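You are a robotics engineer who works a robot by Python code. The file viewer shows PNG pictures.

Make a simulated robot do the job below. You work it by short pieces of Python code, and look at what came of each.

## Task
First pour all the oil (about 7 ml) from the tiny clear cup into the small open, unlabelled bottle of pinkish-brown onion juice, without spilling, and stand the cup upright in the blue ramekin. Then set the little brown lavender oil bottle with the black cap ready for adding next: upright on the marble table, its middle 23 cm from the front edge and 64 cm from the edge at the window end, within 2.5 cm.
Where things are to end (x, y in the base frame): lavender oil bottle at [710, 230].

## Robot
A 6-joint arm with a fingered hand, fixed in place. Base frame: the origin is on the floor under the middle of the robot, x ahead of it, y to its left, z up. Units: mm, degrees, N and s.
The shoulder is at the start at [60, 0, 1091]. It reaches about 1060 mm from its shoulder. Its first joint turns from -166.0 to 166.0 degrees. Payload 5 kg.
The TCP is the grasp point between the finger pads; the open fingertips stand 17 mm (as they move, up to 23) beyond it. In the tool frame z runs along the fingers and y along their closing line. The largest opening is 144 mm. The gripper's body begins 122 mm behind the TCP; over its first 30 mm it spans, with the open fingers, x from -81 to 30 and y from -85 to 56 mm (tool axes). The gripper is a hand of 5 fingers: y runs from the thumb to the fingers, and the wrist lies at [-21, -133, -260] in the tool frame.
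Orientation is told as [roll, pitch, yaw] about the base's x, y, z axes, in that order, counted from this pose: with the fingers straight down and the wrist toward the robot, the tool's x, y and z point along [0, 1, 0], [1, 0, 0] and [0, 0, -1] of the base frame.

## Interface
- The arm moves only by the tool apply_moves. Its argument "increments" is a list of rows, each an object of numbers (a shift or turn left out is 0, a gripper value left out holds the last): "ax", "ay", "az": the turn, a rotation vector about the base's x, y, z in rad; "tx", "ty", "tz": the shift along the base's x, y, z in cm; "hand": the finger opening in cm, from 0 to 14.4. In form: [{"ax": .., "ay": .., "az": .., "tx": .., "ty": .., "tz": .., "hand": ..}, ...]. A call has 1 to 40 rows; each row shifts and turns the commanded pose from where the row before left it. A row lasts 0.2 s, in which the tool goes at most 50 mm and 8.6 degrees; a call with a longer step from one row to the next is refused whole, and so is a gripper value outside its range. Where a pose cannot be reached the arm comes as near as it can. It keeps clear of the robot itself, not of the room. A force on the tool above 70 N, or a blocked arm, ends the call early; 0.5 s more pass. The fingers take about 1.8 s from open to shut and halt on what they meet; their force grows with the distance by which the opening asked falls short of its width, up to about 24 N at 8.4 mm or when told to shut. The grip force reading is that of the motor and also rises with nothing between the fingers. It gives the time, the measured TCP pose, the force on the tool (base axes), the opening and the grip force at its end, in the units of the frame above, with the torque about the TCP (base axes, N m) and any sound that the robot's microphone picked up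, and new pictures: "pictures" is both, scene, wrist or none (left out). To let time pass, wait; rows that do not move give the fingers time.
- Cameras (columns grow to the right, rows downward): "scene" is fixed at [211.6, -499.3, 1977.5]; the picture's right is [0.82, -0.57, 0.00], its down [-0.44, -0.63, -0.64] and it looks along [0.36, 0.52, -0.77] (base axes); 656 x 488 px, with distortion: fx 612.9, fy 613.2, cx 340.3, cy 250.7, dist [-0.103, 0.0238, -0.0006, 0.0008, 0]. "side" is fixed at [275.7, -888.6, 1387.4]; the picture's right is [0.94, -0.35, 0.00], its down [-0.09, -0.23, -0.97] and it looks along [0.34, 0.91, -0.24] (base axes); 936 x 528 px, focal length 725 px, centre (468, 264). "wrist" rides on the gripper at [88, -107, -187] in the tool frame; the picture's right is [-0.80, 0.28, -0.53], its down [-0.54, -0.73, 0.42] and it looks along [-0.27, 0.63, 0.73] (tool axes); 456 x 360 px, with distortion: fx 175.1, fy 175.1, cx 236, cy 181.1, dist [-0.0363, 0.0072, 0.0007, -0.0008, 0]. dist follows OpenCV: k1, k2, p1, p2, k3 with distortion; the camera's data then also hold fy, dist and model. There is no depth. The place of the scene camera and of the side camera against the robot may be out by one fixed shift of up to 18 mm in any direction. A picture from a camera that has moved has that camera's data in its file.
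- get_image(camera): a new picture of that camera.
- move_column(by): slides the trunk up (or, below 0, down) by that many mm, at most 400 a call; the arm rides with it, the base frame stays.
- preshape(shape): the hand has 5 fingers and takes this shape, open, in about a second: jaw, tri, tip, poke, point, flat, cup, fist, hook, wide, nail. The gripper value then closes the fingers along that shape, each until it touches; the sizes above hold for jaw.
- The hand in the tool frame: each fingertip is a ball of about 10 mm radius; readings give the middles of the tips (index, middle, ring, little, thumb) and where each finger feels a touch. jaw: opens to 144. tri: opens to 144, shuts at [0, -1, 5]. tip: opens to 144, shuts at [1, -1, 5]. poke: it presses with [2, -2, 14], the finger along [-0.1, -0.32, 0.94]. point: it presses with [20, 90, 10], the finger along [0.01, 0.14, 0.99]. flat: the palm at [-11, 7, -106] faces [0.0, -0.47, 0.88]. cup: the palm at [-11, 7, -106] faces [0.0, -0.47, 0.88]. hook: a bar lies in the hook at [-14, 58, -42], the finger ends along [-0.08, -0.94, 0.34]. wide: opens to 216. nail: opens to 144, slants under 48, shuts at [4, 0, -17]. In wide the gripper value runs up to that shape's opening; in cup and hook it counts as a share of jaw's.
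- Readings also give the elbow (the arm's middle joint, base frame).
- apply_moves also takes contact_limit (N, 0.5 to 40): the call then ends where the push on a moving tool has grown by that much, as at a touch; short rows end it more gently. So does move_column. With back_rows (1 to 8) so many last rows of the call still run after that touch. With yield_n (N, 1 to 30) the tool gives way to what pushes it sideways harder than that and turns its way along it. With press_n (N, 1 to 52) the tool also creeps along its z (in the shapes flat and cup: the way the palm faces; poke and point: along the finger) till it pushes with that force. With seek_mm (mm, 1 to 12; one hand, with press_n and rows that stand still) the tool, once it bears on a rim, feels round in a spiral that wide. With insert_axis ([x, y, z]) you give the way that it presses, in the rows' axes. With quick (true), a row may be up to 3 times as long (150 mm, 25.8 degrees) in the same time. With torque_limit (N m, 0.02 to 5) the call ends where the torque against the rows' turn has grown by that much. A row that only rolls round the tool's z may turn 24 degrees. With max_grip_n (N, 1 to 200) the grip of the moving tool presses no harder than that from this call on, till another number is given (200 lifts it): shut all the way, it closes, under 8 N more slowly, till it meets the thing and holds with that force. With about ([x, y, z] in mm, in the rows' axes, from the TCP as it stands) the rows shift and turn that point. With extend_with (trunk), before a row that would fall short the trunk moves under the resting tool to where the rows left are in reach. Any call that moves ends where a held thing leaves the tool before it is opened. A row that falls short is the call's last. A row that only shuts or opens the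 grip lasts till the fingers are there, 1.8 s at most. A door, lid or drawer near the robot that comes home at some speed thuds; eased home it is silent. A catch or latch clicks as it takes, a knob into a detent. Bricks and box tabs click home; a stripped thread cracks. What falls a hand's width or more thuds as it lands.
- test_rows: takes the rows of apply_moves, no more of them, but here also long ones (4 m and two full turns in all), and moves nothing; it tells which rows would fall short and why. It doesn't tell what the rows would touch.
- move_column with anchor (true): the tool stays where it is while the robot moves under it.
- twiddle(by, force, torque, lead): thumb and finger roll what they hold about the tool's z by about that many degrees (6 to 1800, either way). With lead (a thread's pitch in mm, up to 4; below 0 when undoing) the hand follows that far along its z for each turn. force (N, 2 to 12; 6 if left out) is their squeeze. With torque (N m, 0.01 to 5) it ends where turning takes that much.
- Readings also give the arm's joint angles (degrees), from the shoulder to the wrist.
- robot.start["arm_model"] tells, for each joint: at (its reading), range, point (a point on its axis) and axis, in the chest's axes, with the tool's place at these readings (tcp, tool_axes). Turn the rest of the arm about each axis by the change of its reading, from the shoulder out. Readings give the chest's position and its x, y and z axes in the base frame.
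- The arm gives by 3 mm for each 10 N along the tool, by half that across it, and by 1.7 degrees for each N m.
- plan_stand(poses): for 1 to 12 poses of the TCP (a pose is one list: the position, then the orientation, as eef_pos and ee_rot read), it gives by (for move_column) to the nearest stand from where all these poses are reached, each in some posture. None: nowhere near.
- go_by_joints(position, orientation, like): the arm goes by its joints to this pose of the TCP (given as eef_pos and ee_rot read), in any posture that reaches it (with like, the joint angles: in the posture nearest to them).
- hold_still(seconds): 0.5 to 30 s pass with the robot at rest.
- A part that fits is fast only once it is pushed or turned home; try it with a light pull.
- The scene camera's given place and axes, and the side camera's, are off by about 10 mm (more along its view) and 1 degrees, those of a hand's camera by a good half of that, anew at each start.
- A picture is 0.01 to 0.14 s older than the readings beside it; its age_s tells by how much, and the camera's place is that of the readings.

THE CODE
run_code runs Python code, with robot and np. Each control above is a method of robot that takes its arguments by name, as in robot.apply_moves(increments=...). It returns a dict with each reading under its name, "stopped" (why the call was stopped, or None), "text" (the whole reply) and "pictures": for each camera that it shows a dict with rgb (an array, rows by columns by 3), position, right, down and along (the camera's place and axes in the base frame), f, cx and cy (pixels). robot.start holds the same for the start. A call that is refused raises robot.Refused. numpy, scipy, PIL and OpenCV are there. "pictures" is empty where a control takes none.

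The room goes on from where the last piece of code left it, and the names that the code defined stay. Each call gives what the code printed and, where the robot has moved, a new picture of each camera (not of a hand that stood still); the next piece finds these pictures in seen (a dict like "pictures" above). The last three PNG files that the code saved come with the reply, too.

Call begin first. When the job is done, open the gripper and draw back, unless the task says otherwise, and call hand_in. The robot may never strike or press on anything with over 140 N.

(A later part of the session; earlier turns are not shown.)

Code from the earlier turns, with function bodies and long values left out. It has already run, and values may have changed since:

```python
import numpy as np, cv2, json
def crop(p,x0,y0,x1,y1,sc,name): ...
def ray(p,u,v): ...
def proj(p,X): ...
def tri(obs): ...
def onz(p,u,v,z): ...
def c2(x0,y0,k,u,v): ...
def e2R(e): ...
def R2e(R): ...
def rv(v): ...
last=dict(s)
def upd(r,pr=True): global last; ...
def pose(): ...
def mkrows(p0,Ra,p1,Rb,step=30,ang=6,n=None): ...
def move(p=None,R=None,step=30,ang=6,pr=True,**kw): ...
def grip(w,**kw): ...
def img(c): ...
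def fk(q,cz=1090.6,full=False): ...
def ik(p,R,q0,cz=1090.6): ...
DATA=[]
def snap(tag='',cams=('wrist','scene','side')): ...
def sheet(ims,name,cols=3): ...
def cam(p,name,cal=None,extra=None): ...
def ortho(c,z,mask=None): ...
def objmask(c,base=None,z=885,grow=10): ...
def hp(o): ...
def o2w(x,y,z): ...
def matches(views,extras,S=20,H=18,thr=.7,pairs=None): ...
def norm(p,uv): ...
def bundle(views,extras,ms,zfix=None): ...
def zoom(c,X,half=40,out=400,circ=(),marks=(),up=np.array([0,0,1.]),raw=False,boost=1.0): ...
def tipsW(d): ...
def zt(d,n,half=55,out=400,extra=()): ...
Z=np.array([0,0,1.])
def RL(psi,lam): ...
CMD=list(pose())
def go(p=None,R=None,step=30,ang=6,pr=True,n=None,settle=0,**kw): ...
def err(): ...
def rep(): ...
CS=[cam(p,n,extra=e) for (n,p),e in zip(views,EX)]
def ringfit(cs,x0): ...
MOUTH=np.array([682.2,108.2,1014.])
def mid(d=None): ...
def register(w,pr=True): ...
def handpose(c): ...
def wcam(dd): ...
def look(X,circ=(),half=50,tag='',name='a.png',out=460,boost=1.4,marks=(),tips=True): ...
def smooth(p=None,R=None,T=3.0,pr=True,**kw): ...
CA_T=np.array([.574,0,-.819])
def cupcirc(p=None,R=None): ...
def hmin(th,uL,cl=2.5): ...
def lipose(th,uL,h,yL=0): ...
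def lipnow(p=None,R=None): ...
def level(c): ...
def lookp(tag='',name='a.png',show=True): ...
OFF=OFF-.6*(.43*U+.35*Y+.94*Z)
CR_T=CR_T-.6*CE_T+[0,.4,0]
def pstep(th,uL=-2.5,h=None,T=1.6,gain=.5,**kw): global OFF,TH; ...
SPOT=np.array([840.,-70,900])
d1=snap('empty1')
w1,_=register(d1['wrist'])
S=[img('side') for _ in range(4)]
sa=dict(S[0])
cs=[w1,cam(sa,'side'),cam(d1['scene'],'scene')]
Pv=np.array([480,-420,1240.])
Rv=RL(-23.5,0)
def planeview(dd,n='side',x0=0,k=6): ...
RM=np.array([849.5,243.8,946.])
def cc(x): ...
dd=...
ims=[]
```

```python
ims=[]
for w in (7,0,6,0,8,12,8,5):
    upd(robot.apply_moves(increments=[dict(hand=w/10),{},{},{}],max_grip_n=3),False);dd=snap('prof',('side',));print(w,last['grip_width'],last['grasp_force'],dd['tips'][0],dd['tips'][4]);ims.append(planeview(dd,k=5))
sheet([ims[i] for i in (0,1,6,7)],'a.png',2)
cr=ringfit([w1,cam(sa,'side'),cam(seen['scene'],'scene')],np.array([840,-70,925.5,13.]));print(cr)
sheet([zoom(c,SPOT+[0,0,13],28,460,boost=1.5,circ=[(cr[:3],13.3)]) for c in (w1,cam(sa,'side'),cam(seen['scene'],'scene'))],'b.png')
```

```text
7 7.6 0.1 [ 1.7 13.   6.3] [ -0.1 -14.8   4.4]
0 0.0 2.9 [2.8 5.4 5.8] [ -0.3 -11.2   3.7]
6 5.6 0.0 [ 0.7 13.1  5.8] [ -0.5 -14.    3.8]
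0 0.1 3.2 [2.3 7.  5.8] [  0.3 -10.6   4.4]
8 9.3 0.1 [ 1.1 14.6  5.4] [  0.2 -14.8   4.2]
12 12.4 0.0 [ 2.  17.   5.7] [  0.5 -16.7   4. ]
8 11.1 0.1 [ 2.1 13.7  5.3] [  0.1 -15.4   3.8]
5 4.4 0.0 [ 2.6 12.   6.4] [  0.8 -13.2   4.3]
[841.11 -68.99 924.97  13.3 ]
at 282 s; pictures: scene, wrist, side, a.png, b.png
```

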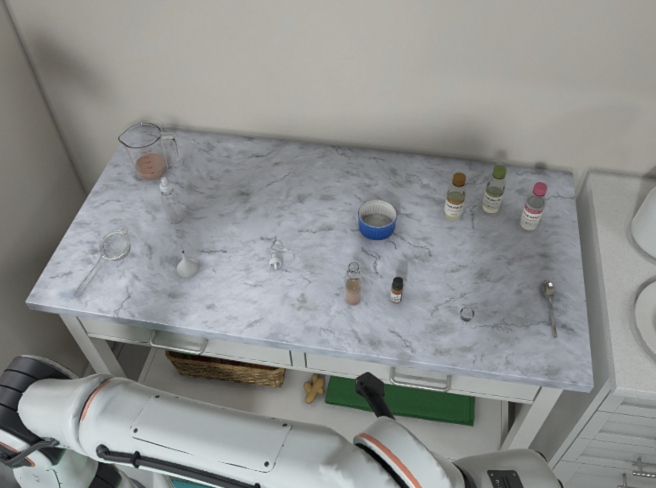

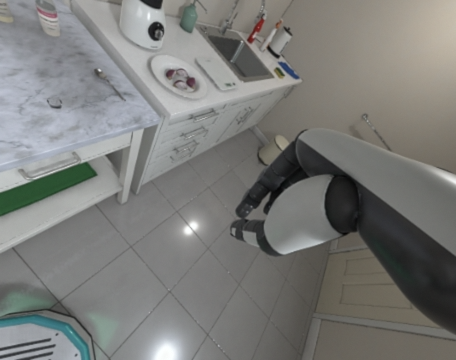

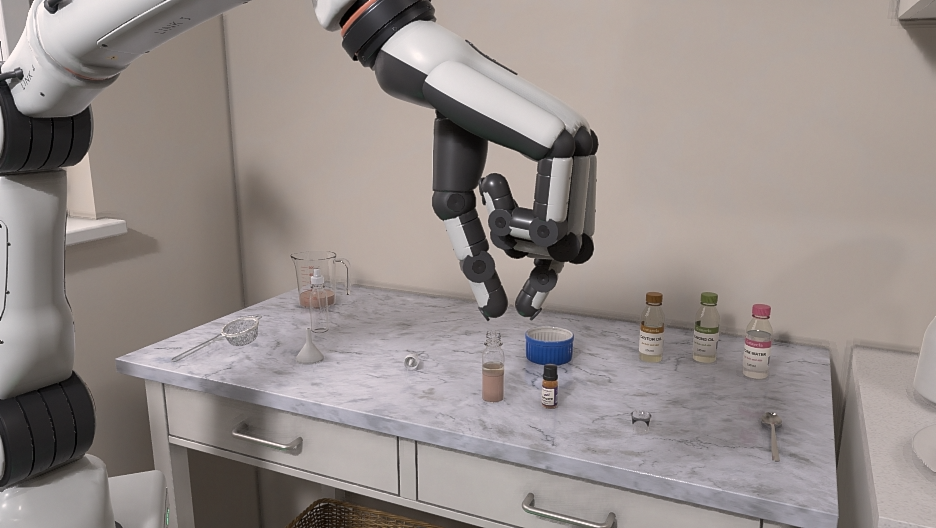

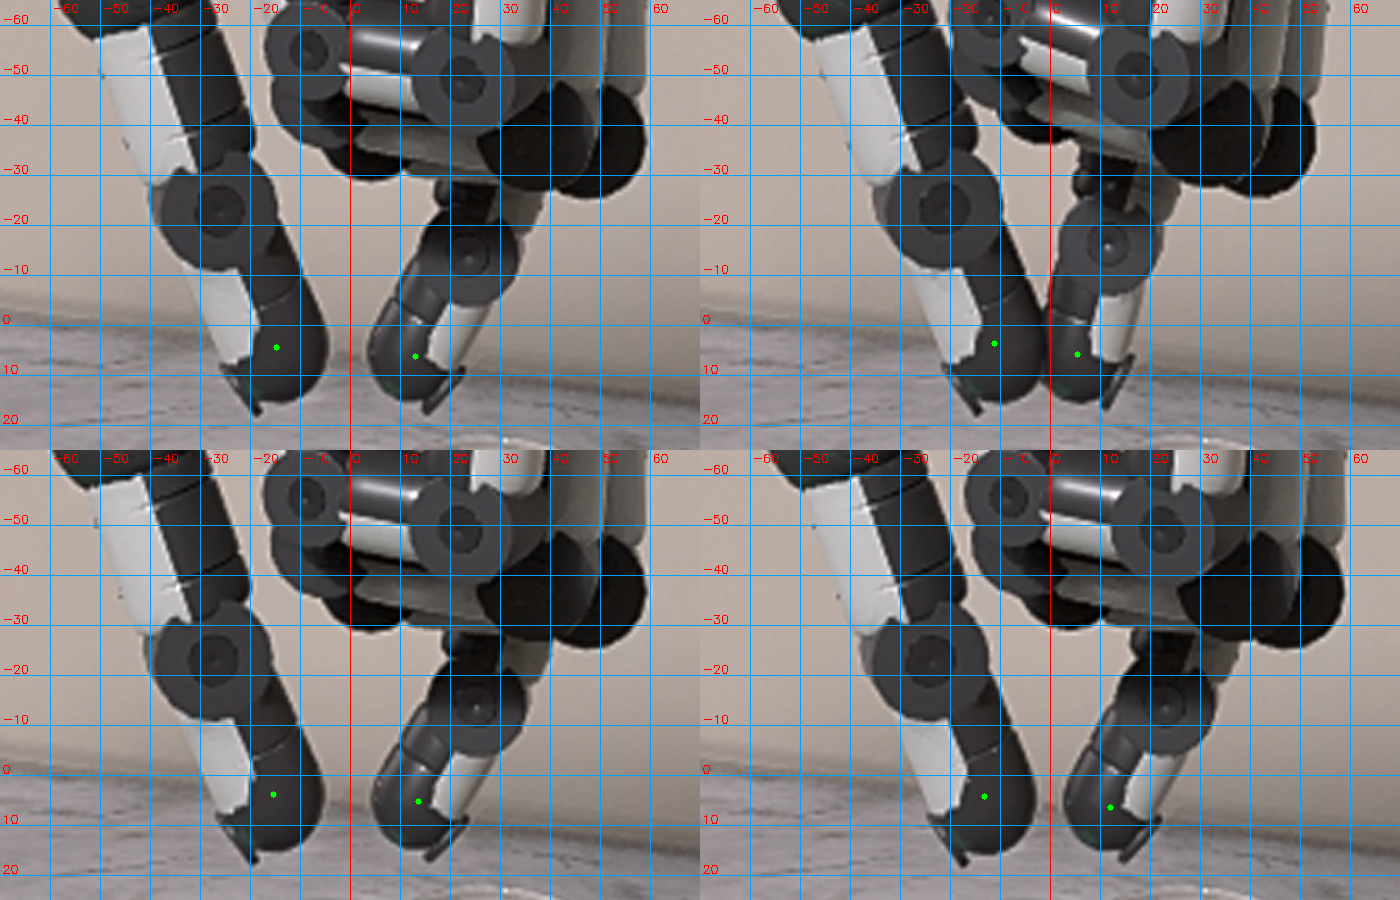

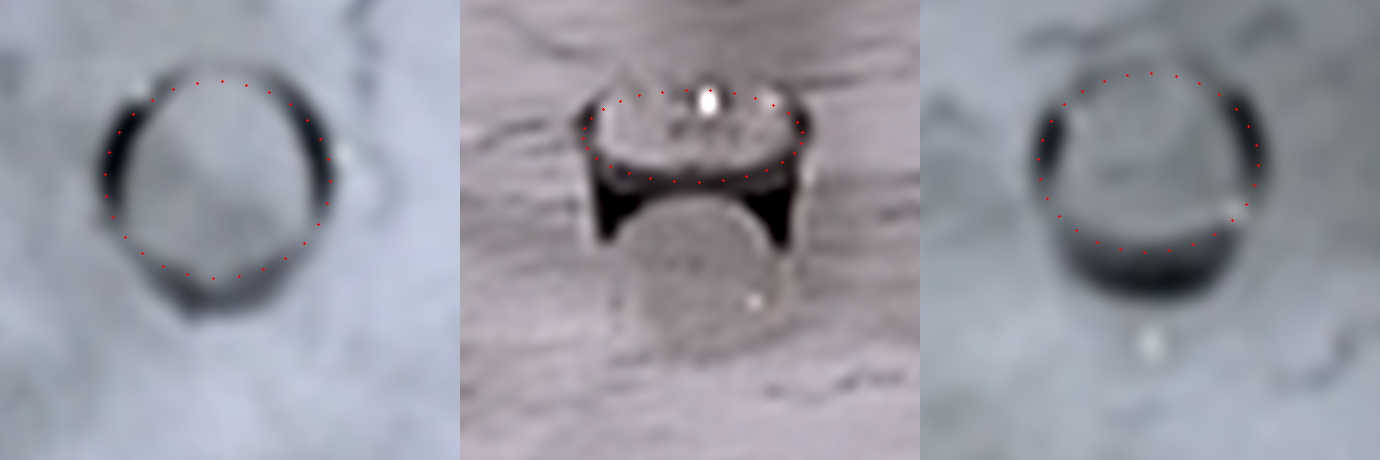

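```python
CUP=np.array([841.0,-69.0,900])
def RW(psi,pit=-12): return e2R([0,pit,psi])
Rw=RW(-20)
s12,c12=np.sin(np.radians(12)),np.cos(np.radians(12))
WC_T=np.array([2.7,14.7*c12+1*s12,14.7*s12-1*c12]);WA_T=Rw.T@Z;print(WC_T,WA_T)
q,e=ik(CUP+[0,0,25.7]-Rw@WC_T,Rw,[10,28,0,72,-13,48,-12],1016);print(q,e)
print(ik(np.array([865,238,930.5])-Rw@WC_T,Rw,q,1016))
upd(robot.apply_moves(increments=[dict(hand=1.2),{},dict(hand=.7),{},{}]))
go([760,-150,1130],RW(-20,-5),pr=False)
go(CUP+[0,0,25.7+70]-Rw@WC_T,Rw,settle=1)
def servo(pt,T,R,tol=.7,it=3,**kw):
    """bring tool point T to world point pt using the marble-registered wrist camera"""
    global OFF
    for k in range(it):
        r=go(pt-R@T+OFF,R,step=6,settle=2,pr=False,**kw)
        d=snap('servo');c,x=register(d['wrist'],False);p,Rr=handpose(c);e=p+Rr@T-pt;d['reg']=c
        print('servo err',e,'read',d['p']+d['R']@T-pt,r['stopped'],r.get('mean force'))
        if r['stopped'] or np.abs(e).max()<tol:break
        OFF=OFF-.7*e
    return d
def show(d,X,circ=(),half=40,name='a.png'):
    c=d.get('reg') or register(d['wrist'],False)[0]
    cs=[c,cam(d['side'],'side'),cam(d['scene'],'scene')]
    sheet([zoom(k,X,half,440,circ=circ,boost=1.4) for k in cs]+[zoom(k,X,half,440,boost=1.4) for k in cs],name)
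OFF=np.array([-.7,.3,2.])
d=servo(CUP+[0,0,25.7+24],WC_T,Rw)
print(d['tips'][[0,4]])
show(d,CUP+[0,0,25],[(CUP+[0,0,25.7],13.3)])
```

```text
[ 2.7  14.59  2.08] [ 0.    0.21 -0.98]
[  2.27  28.81   0.    88.9  -48.72  22.81  47.32] 2.9836359366133447e-13
(array([-24.96,  43.19,   0.  ,  65.06, -63.16,  51.94,  59.34]), np.float64(3.7674846752196527e-13))
{'stopped': None, 'clock': 283.4, 'eef_pos': [478.7, -421.8, 1236.7], 'ee_rot': [-0.5, -0.5, -23.2], 'contact_force': [-0.6, 0.3, 0.6], 'grip_width': 6.9, 'grasp_force': 0.1, 'joint angles': [53.4, 8.5, 0.0, 67.6, -5.8, 84.4, -55.5]}
None p [828.7, -63.7, 997.6] err [2.44 2.81 2.9 ] [-0.38 -0.18 -0.06] F [0.0, -0.7, 0.1] g 7.7 0.1 q [1.9, 25.2, 0.0, 83.7, -39.8, 31.1, 33.1] cz 1015.8
servo err [0.91 0.44 1.65] read [0.93 0.67 0.86] None [0.21, 0.07, 0.09]
servo err [ 0.8  -1.02  0.5 ] read [ 0.63 -0.53  0.86] None [0.04, 0.03, 0.06]
servo err [-0.38 -0.99 -0.59] read [ 0.83 -1.33 -0.94] None [-0.05, 0.09, 0.3]
[[  2.5  13.7   5.8]
 [ -0.1 -15.1   4.5]]
at 294 s; pictures: scene, wrist, side, a.png
```

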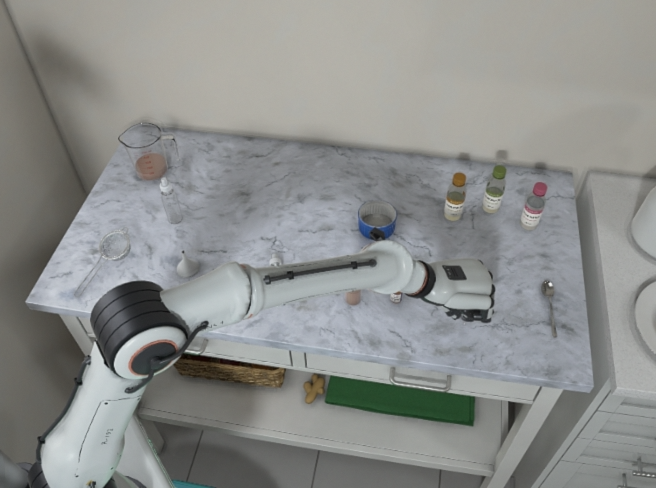

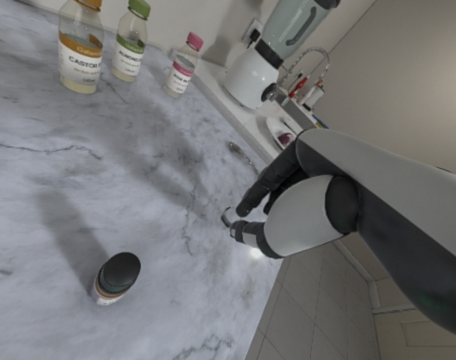

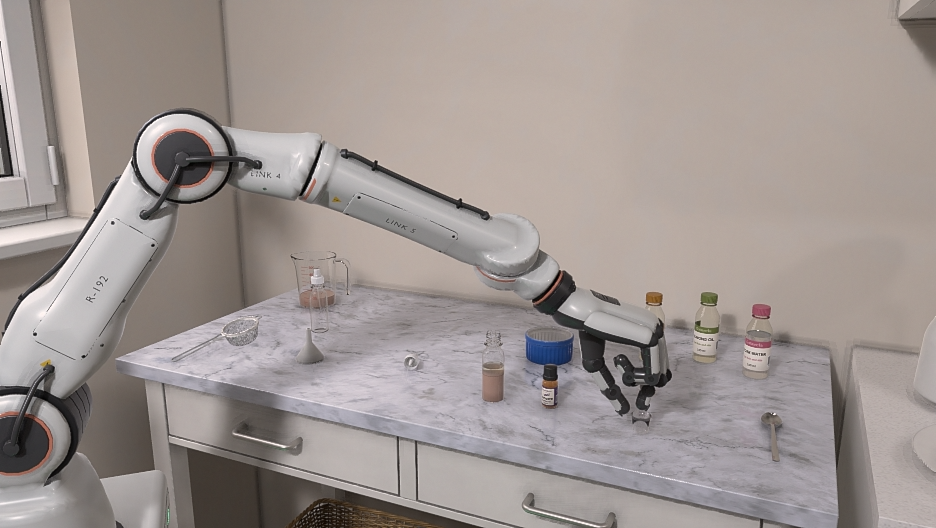

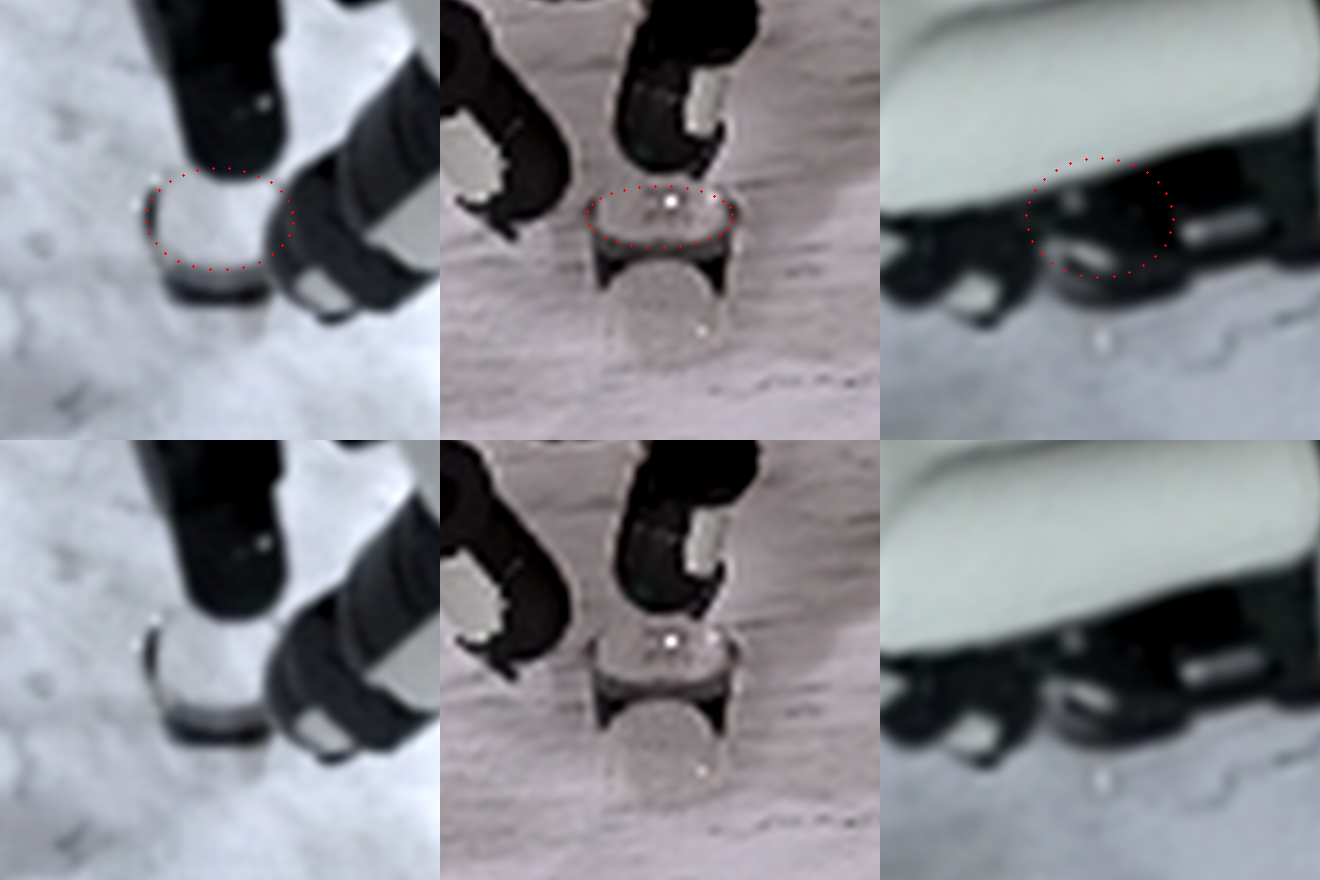

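```python
ADJ=np.array([-.4,1.4,0])
d=servo(CUP+ADJ+[0,0,25.7+15],WC_T,Rw,tol=.6)
show(d,CUP+[0,0,25],[(CUP+[0,0,25.7],13.3)],half=30)
```

```text
servo err [-0.77 -0.12  0.34] read [ 0.13 -1.53 -0.24] None [0.17, 0.08, -0.06]
servo err [ 0.57 -0.01 -0.56] read [-0.57  0.07 -0.14] None [0.43, 0.02, -0.28]
at 297 s; pictures: scene, wrist, side, a.png
```

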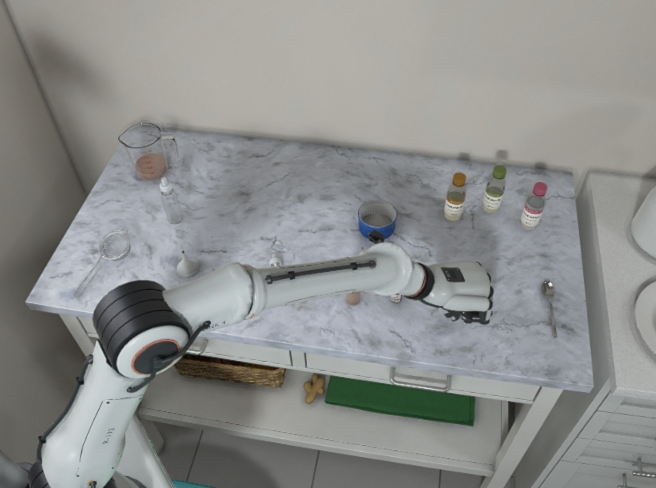

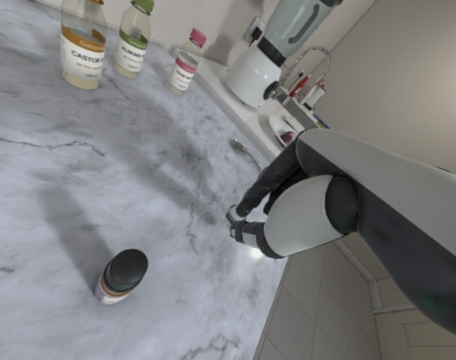

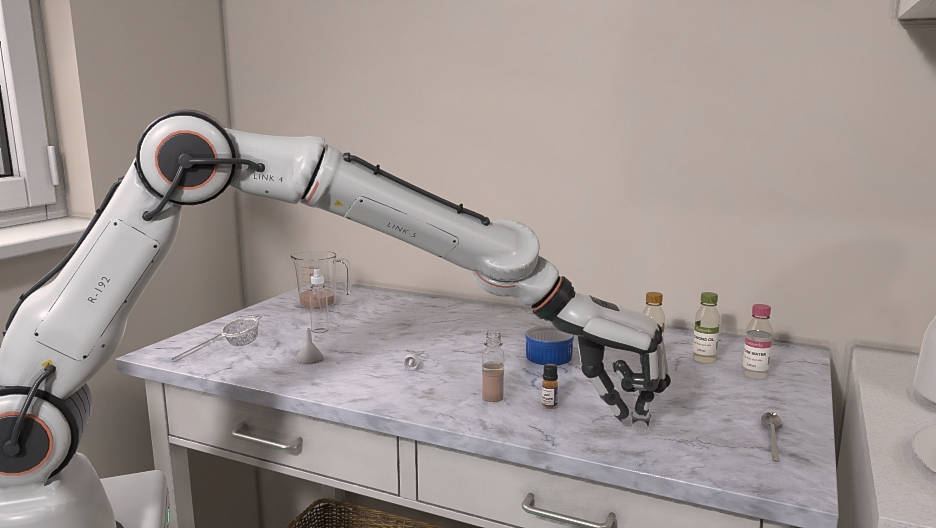

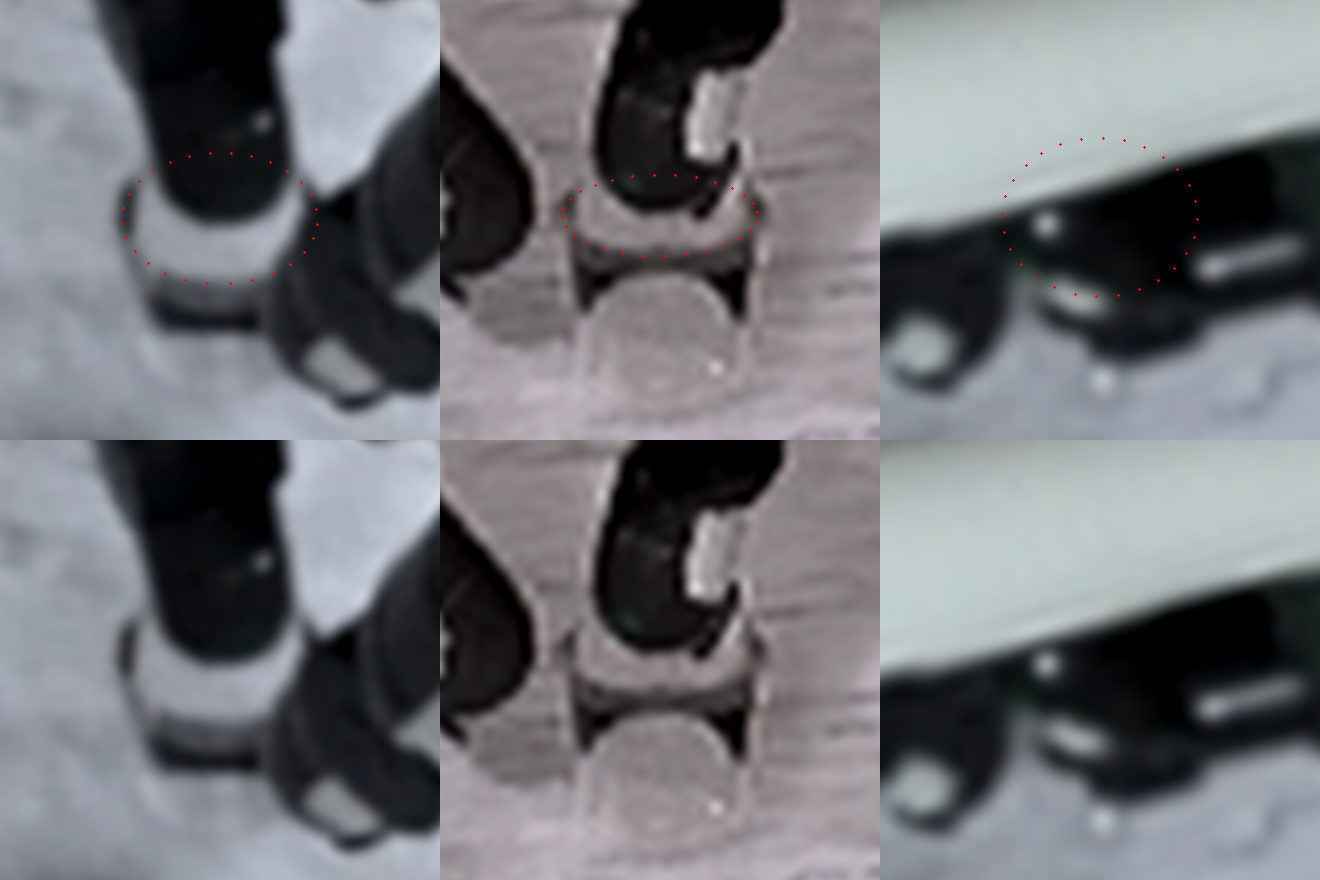

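```python
ADJ=np.array([-.9,1.7,0])
d=servo(CUP+ADJ+[0,0,25.7+7],WC_T,Rw,tol=.8,it=2,contact_limit=1.5)
if not last['stopped']: d=servo(CUP+ADJ+[0,0,25.7+0.5],WC_T,Rw,tol=.9,it=2,contact_limit=1.5)
print(last.get('touch'))
show(d,CUP+[0,0,20],[(CUP+[0,0,25.7],13.3)],half=30)
```

```text
servo err [-0.14 -0.11 -0.28] read [-0.37 -1.63 -0.64] None [-0.25, 0.06, -0.61]
servo err [-0.58  0.07 -0.17] read [-2.07 -0.93  0.46] None [-0.11, 0.72, 0.89]
[[1.4, 15.5, 7.4], None, None, None, None]
at 301 s; pictures: scene, wrist, side, a.png
```

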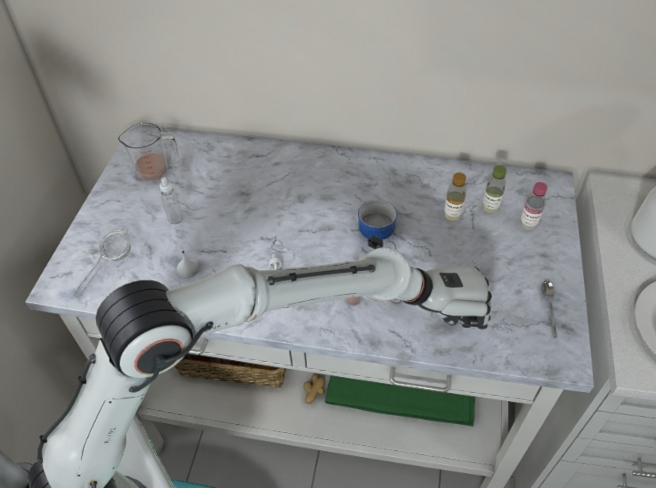

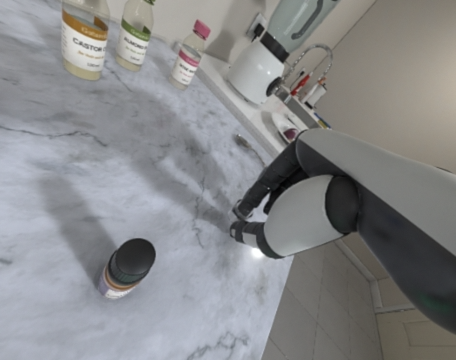

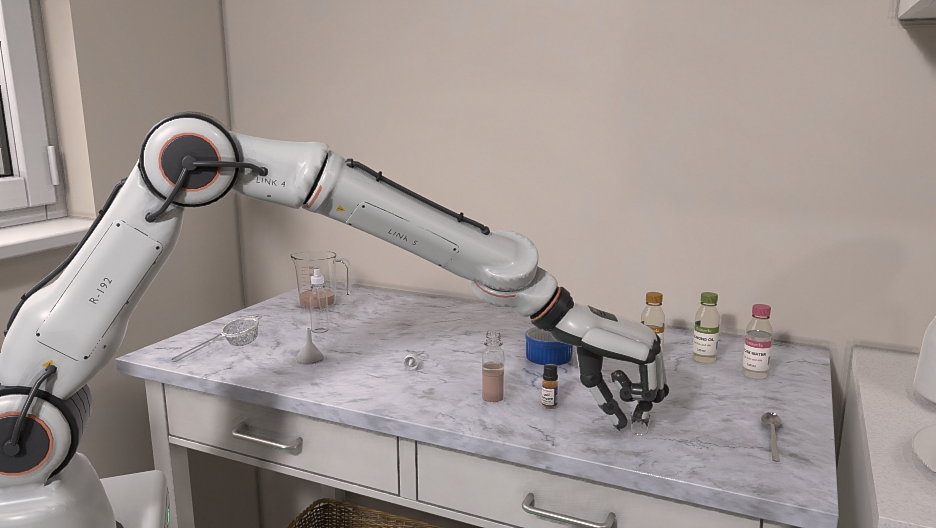

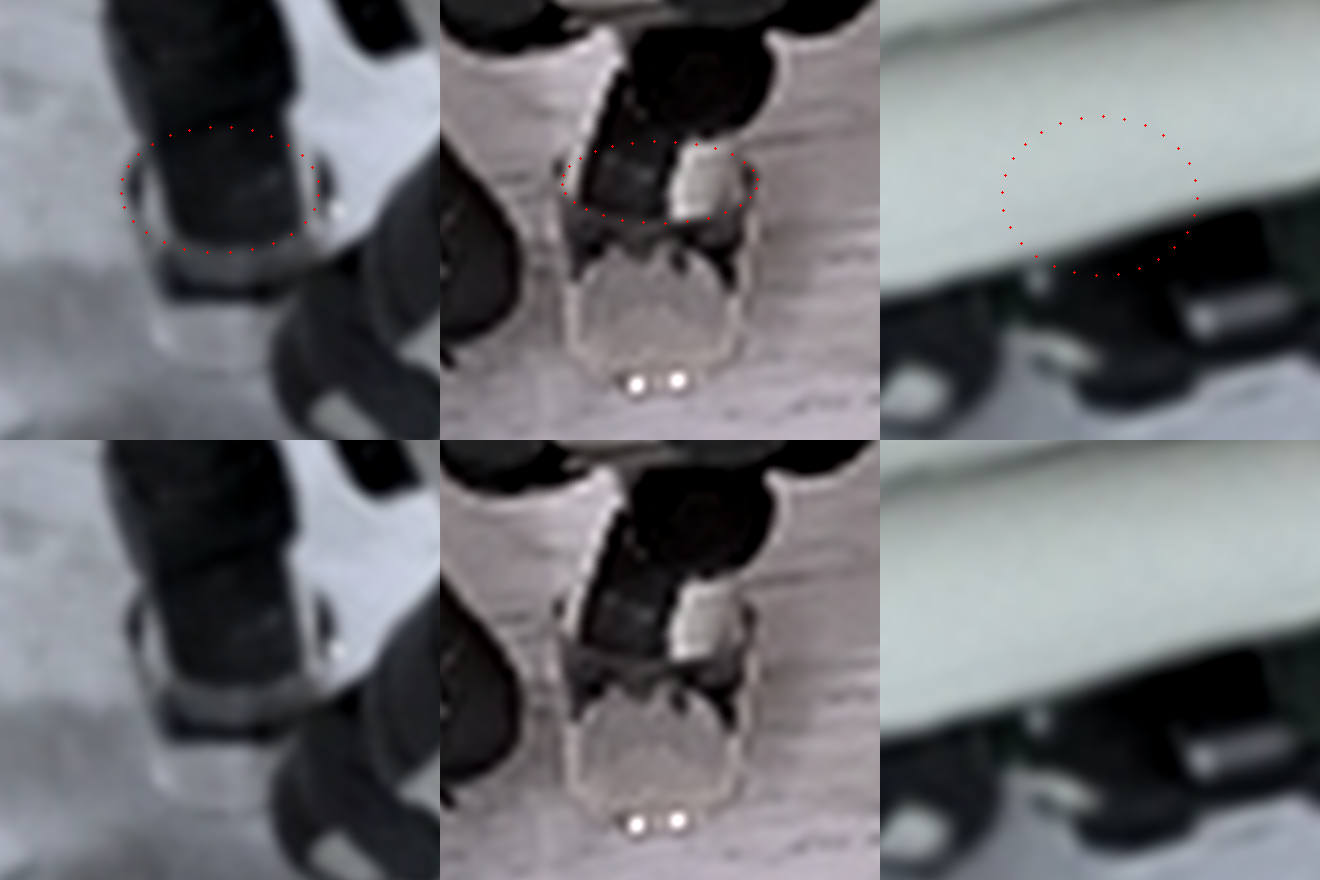

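```python
for k in range(3):
    r=go(CMD[0]+[0,0,1.2],settle=3,pr=False);print(r.get('touch'),r.get('mean force'),r['eef_pos'])
d=snap('up');d['reg']=register(d['wrist'])[0];p,R=handpose(d['reg']);print(p+R@WC_T-CUP)
show(d,CUP+[0,0,20],[(CUP+[0,0,25.7],13.3),(CUP,10.7)],half=30)
```

```text
[[0.9, 16.0, 6.9], None, None, None, None] [-0.04, 0.26, 0.41] [823.7, -65.4, 926.0]
[[1.2, 15.9, 6.9], None, None, None, None] [0.25, -0.28, -0.06] [825.7, -65.8, 927.3]
[[1.7, 15.3, 7.1], None, None, None, None] [-0.21, 0.25, 0.14] [823.2, -65.6, 927.5]
reg 240 0.33 [ 0.2   0.99 -0.31  0.04 -0.    0.01]
[-1.22  1.48 28.9 ]
at 304 s; pictures: scene, wrist, side, a.png
```

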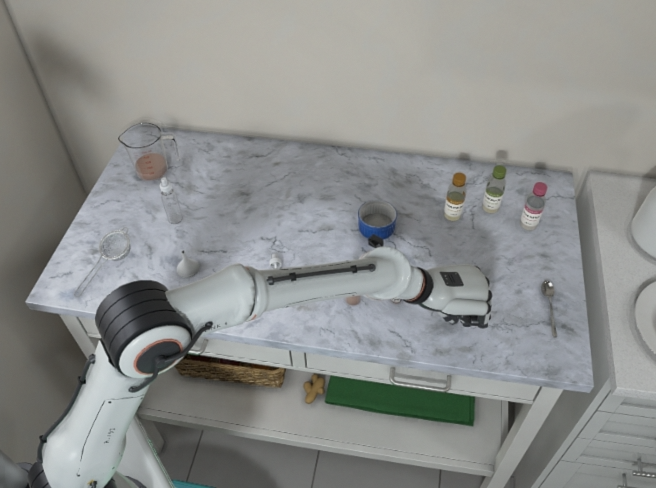

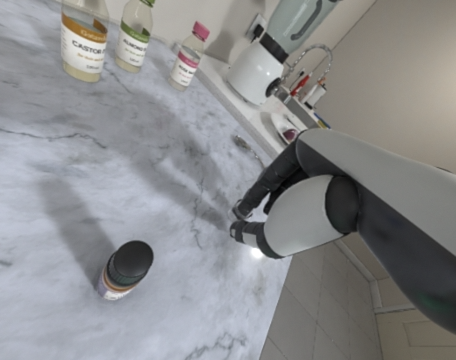

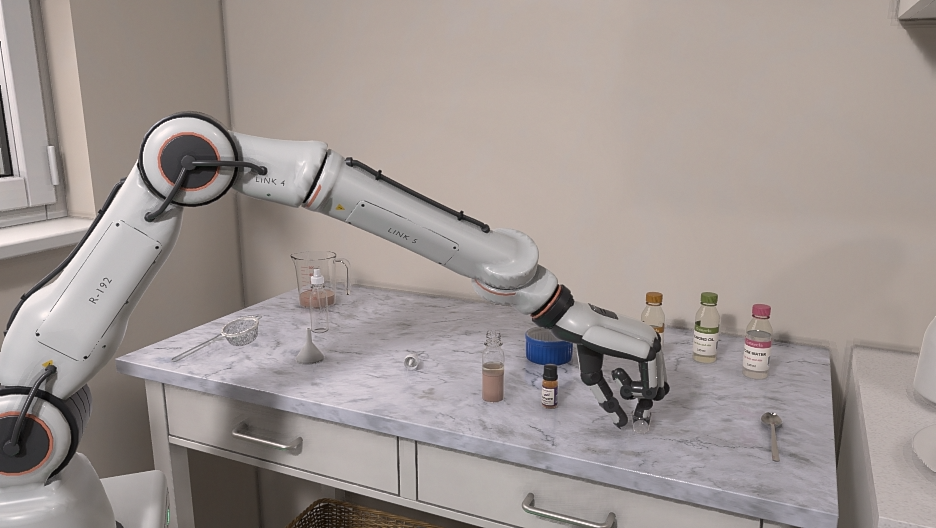

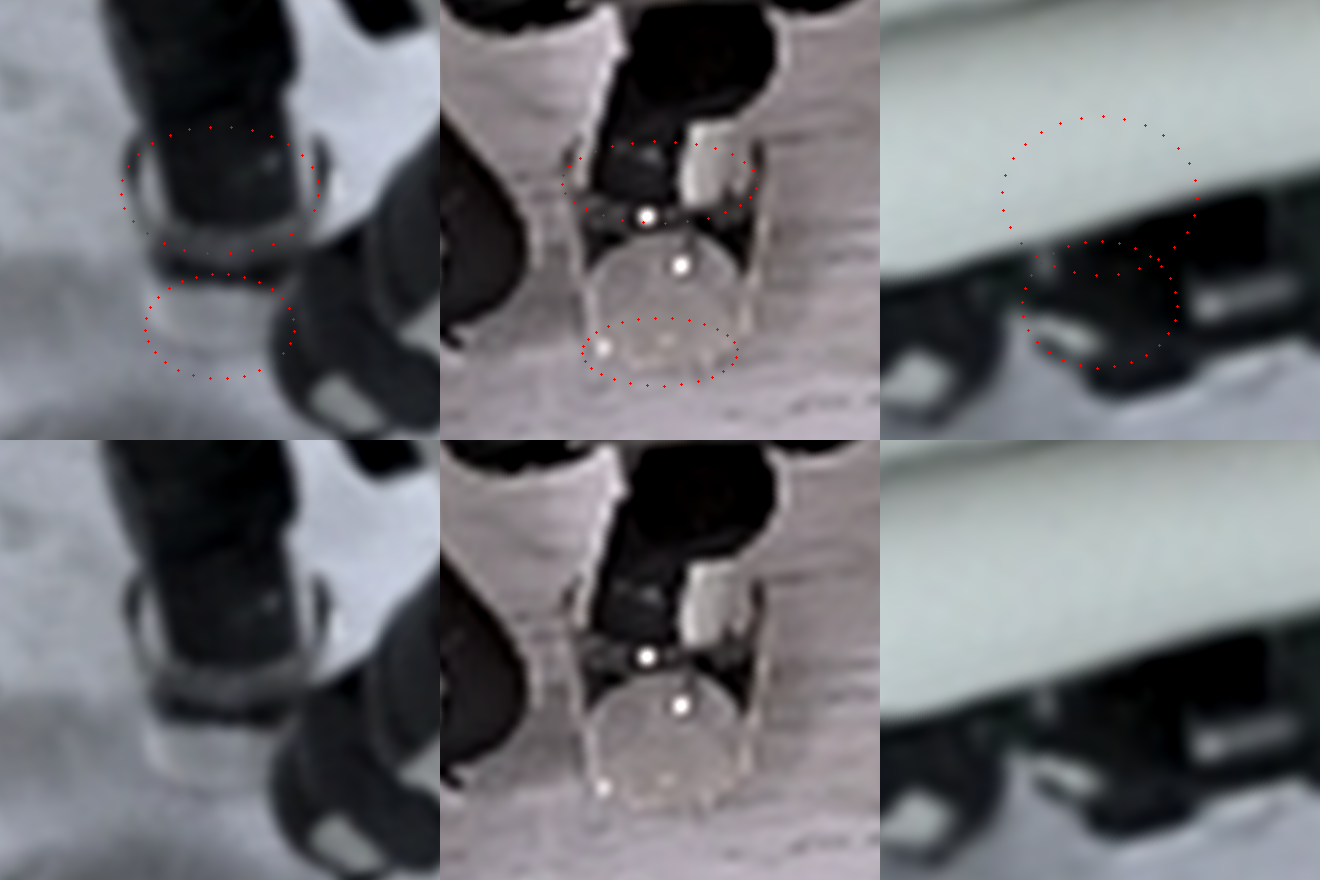

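```python
for k in range(4):
    r=upd(robot.hold_still(seconds=5),False);print(r.get('touch'),r.get('mean force'),r['fingertips'][0])
d=snap('up');d['reg']=register(d['wrist'])[0]
show(d,CUP+[0,0,20],[(CUP+[0,0,25.7],13.3),(CUP,10.7)],half=30)
```

```text
[[0.9, 16.2, 7.6], None, None, None, None] [-0.06, -0.04, -0.14] [1.0, 13.9, 6.5]
[[1.1, 14.9, 6.7], None, None, None, None] [-0.04, -0.02, 0.1] [1.0, 12.4, 6.6]
[[1.4, 15.1, 7.1], None, None, None, None] [0.03, -0.16, -0.1] [0.7, 14.3, 6.6]
[[0.4, 15.9, 7.2], None, None, None, None] [0.0, -0.14, 0.0] [0.7, 14.3, 6.6]
reg 242 0.33 [ 0.22  0.91 -0.27  0.06  0.01  0.02]
at 325 s; pictures: scene, wrist, side, a.png
```

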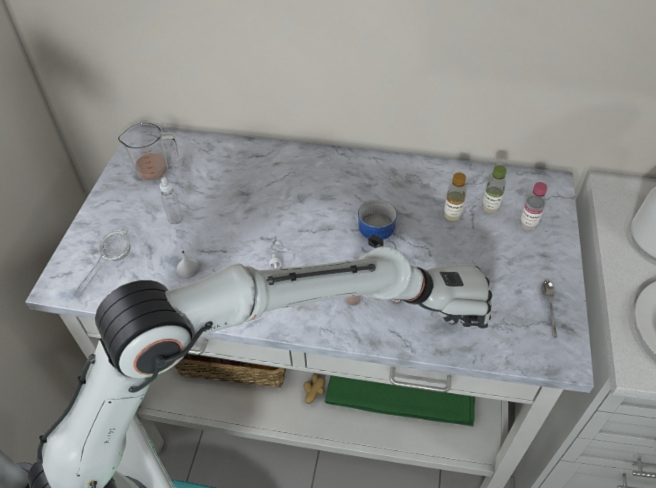

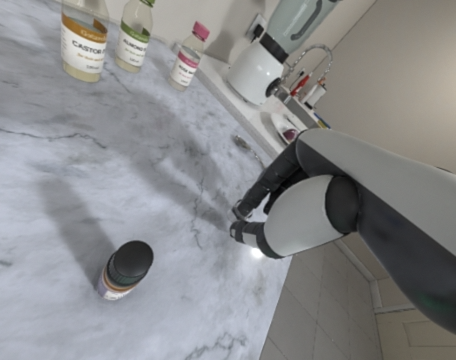

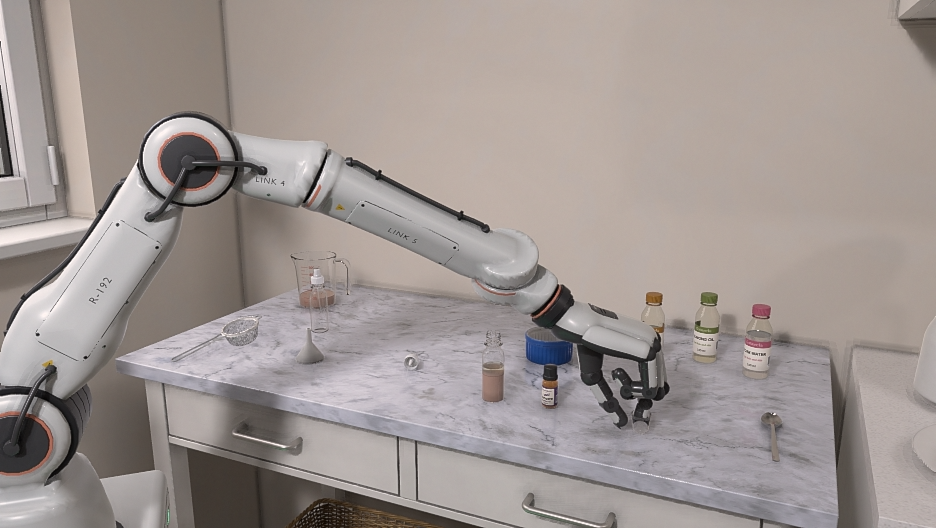

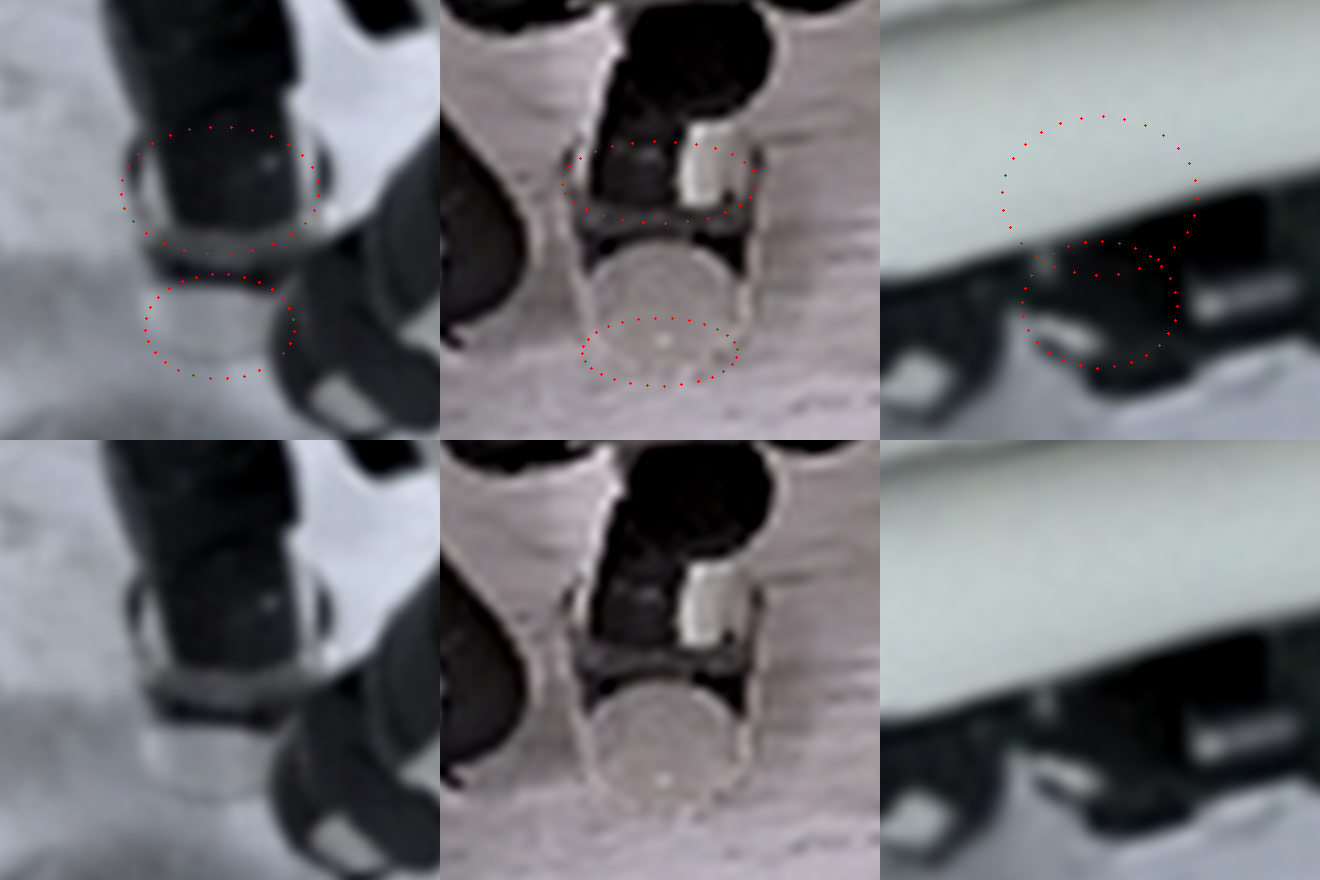

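```python
ims=[]
for k in range(6):
    r=upd(robot.hold_still(seconds=10),False);print(r['clock'],r.get('touch'),r.get('mean force'))
    ims.append(zoom(cam(img('side'),'side'),CUP+[0,0,20],30,440,circ=[(CUP+[0,0,25.7],13.3),(CUP,10.7)],boost=1.4))
    if not r.get('touch') or r['touch'][0] is None: break
sheet(ims,'a.png')
```

```text
334.9 [[1.4, 14.3, 6.2], None, None, None, None] [-0.1, 0.08, -0.14]
344.9 [[1.0, 16.0, 6.0], None, None, None, None] [0.03, 0.01, 0.04]
354.9 [[1.9, 16.0, 6.3], None, None, None, None] [-0.05, 0.06, 0.16]
365.1 [[1.3, 15.7, 6.0], None, None, None, None] [0.0, 0.02, 0.19]
375.1 [[1.0, 16.5, 8.6], None, None, None, None] [0.08, 0.01, 0.18]
385.1 [[1.8, 14.1, 9.2], None, None, None, None] [-0.12, 0.04, 0.24]
at 385 s; pictures: scene, wrist, side, a.png
```

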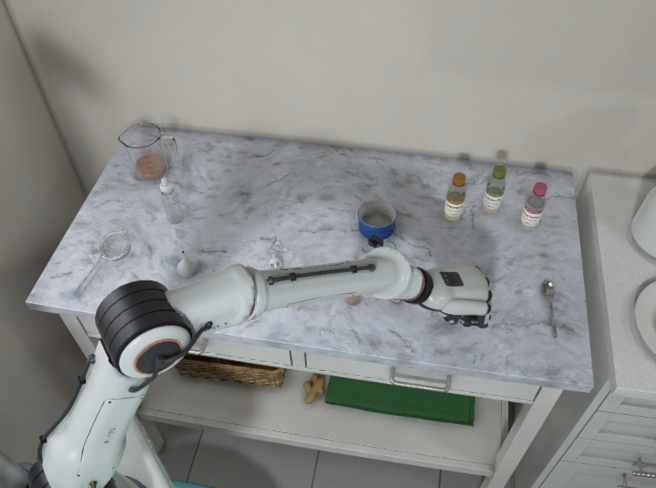

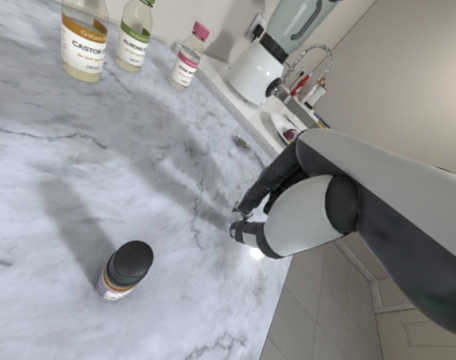

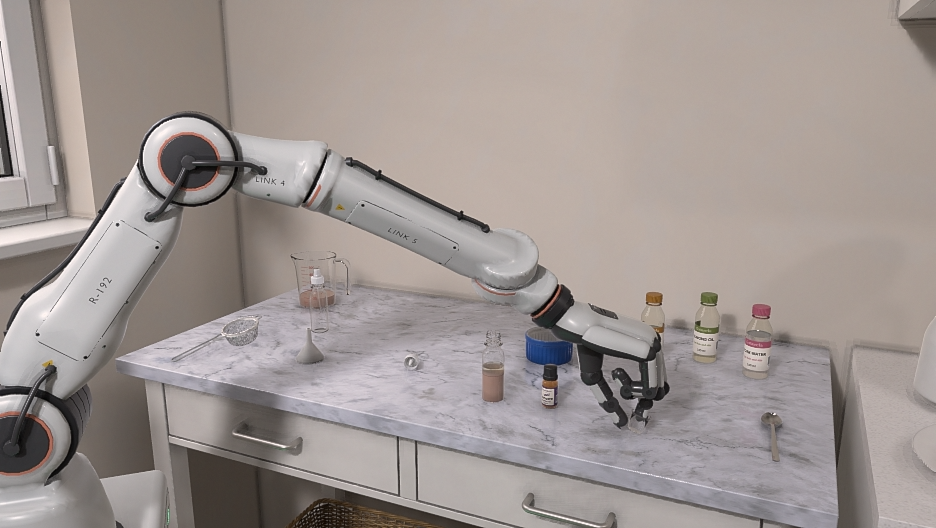

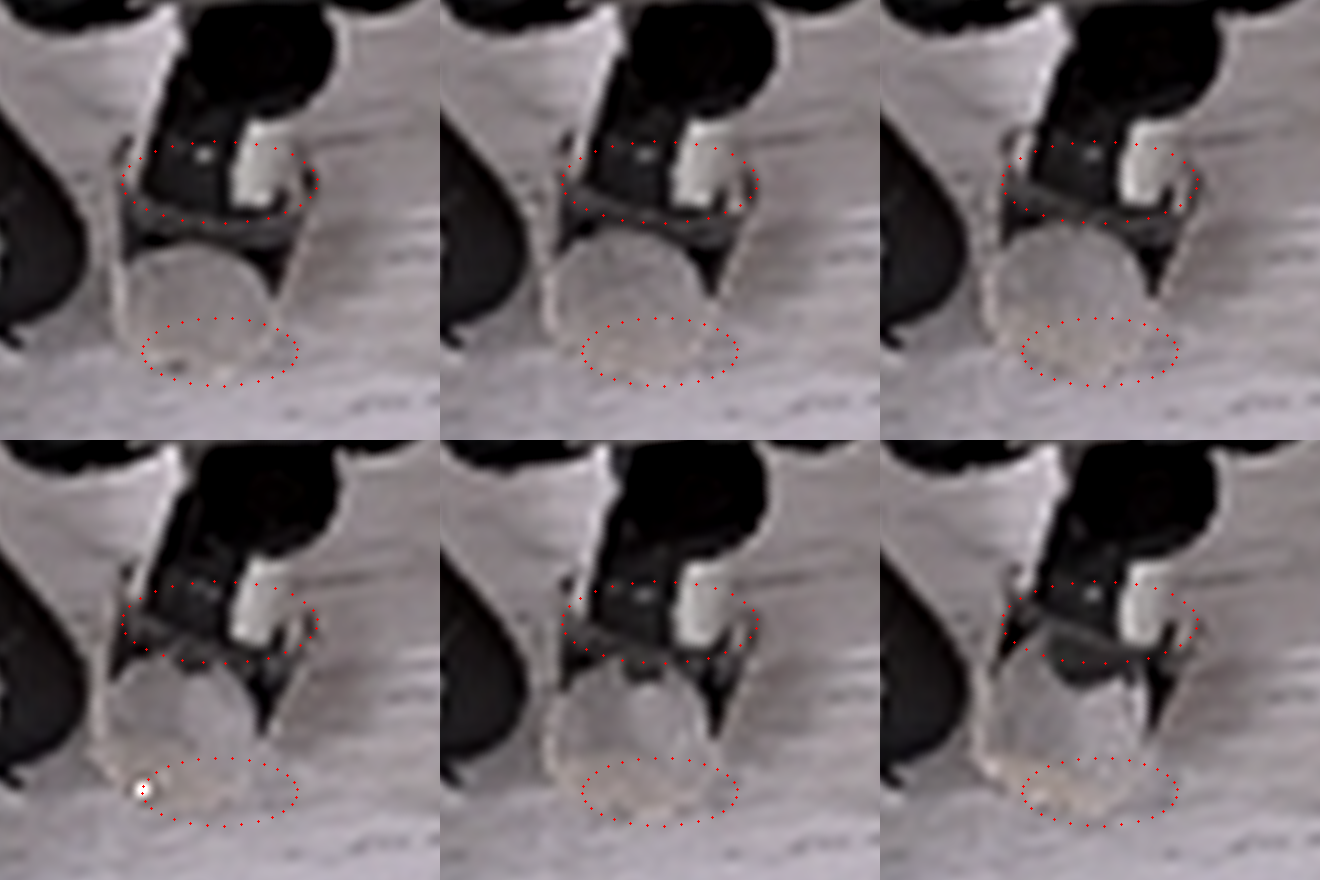

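```python
Yw=np.array([np.cos(np.radians(-20)),np.sin(np.radians(-20)),0])
def sv(X=None,half=30): return zoom(cam(img('side'),'side'),CUP+[0,0,20] if X is None else X,half,440,circ=[(CUP+[0,0,25.7],13.3),(CUP,10.7)],boost=1.4)
ims=[]
for k in range(3):
    r=go(CMD[0]+[0,0,1.0]-1.0*Yw,settle=8,pr=False);print(r['clock'],r.get('touch'),r.get('mean force'),r['eef_pos'])
    ims.append(sv())
    if not r.get('touch') or r['touch'][0] is None: break
sheet(ims,'a.png')
```

```text
387.0 [[2.1, 14.3, 6.5], None, None, None, None] [0.08, -0.08, -0.02] [823.6, -64.1, 928.6]
388.9 [[1.6, 14.3, 6.8], None, None, None, None] [0.12, -0.14, -0.1] [822.9, -64.0, 929.1]
390.8 [[2.4, 14.0, 7.3], None, None, None, None] [-0.15, -0.24, -0.12] [821.7, -64.9, 931.8]
at 391 s; pictures: scene, wrist, side, a.png
```

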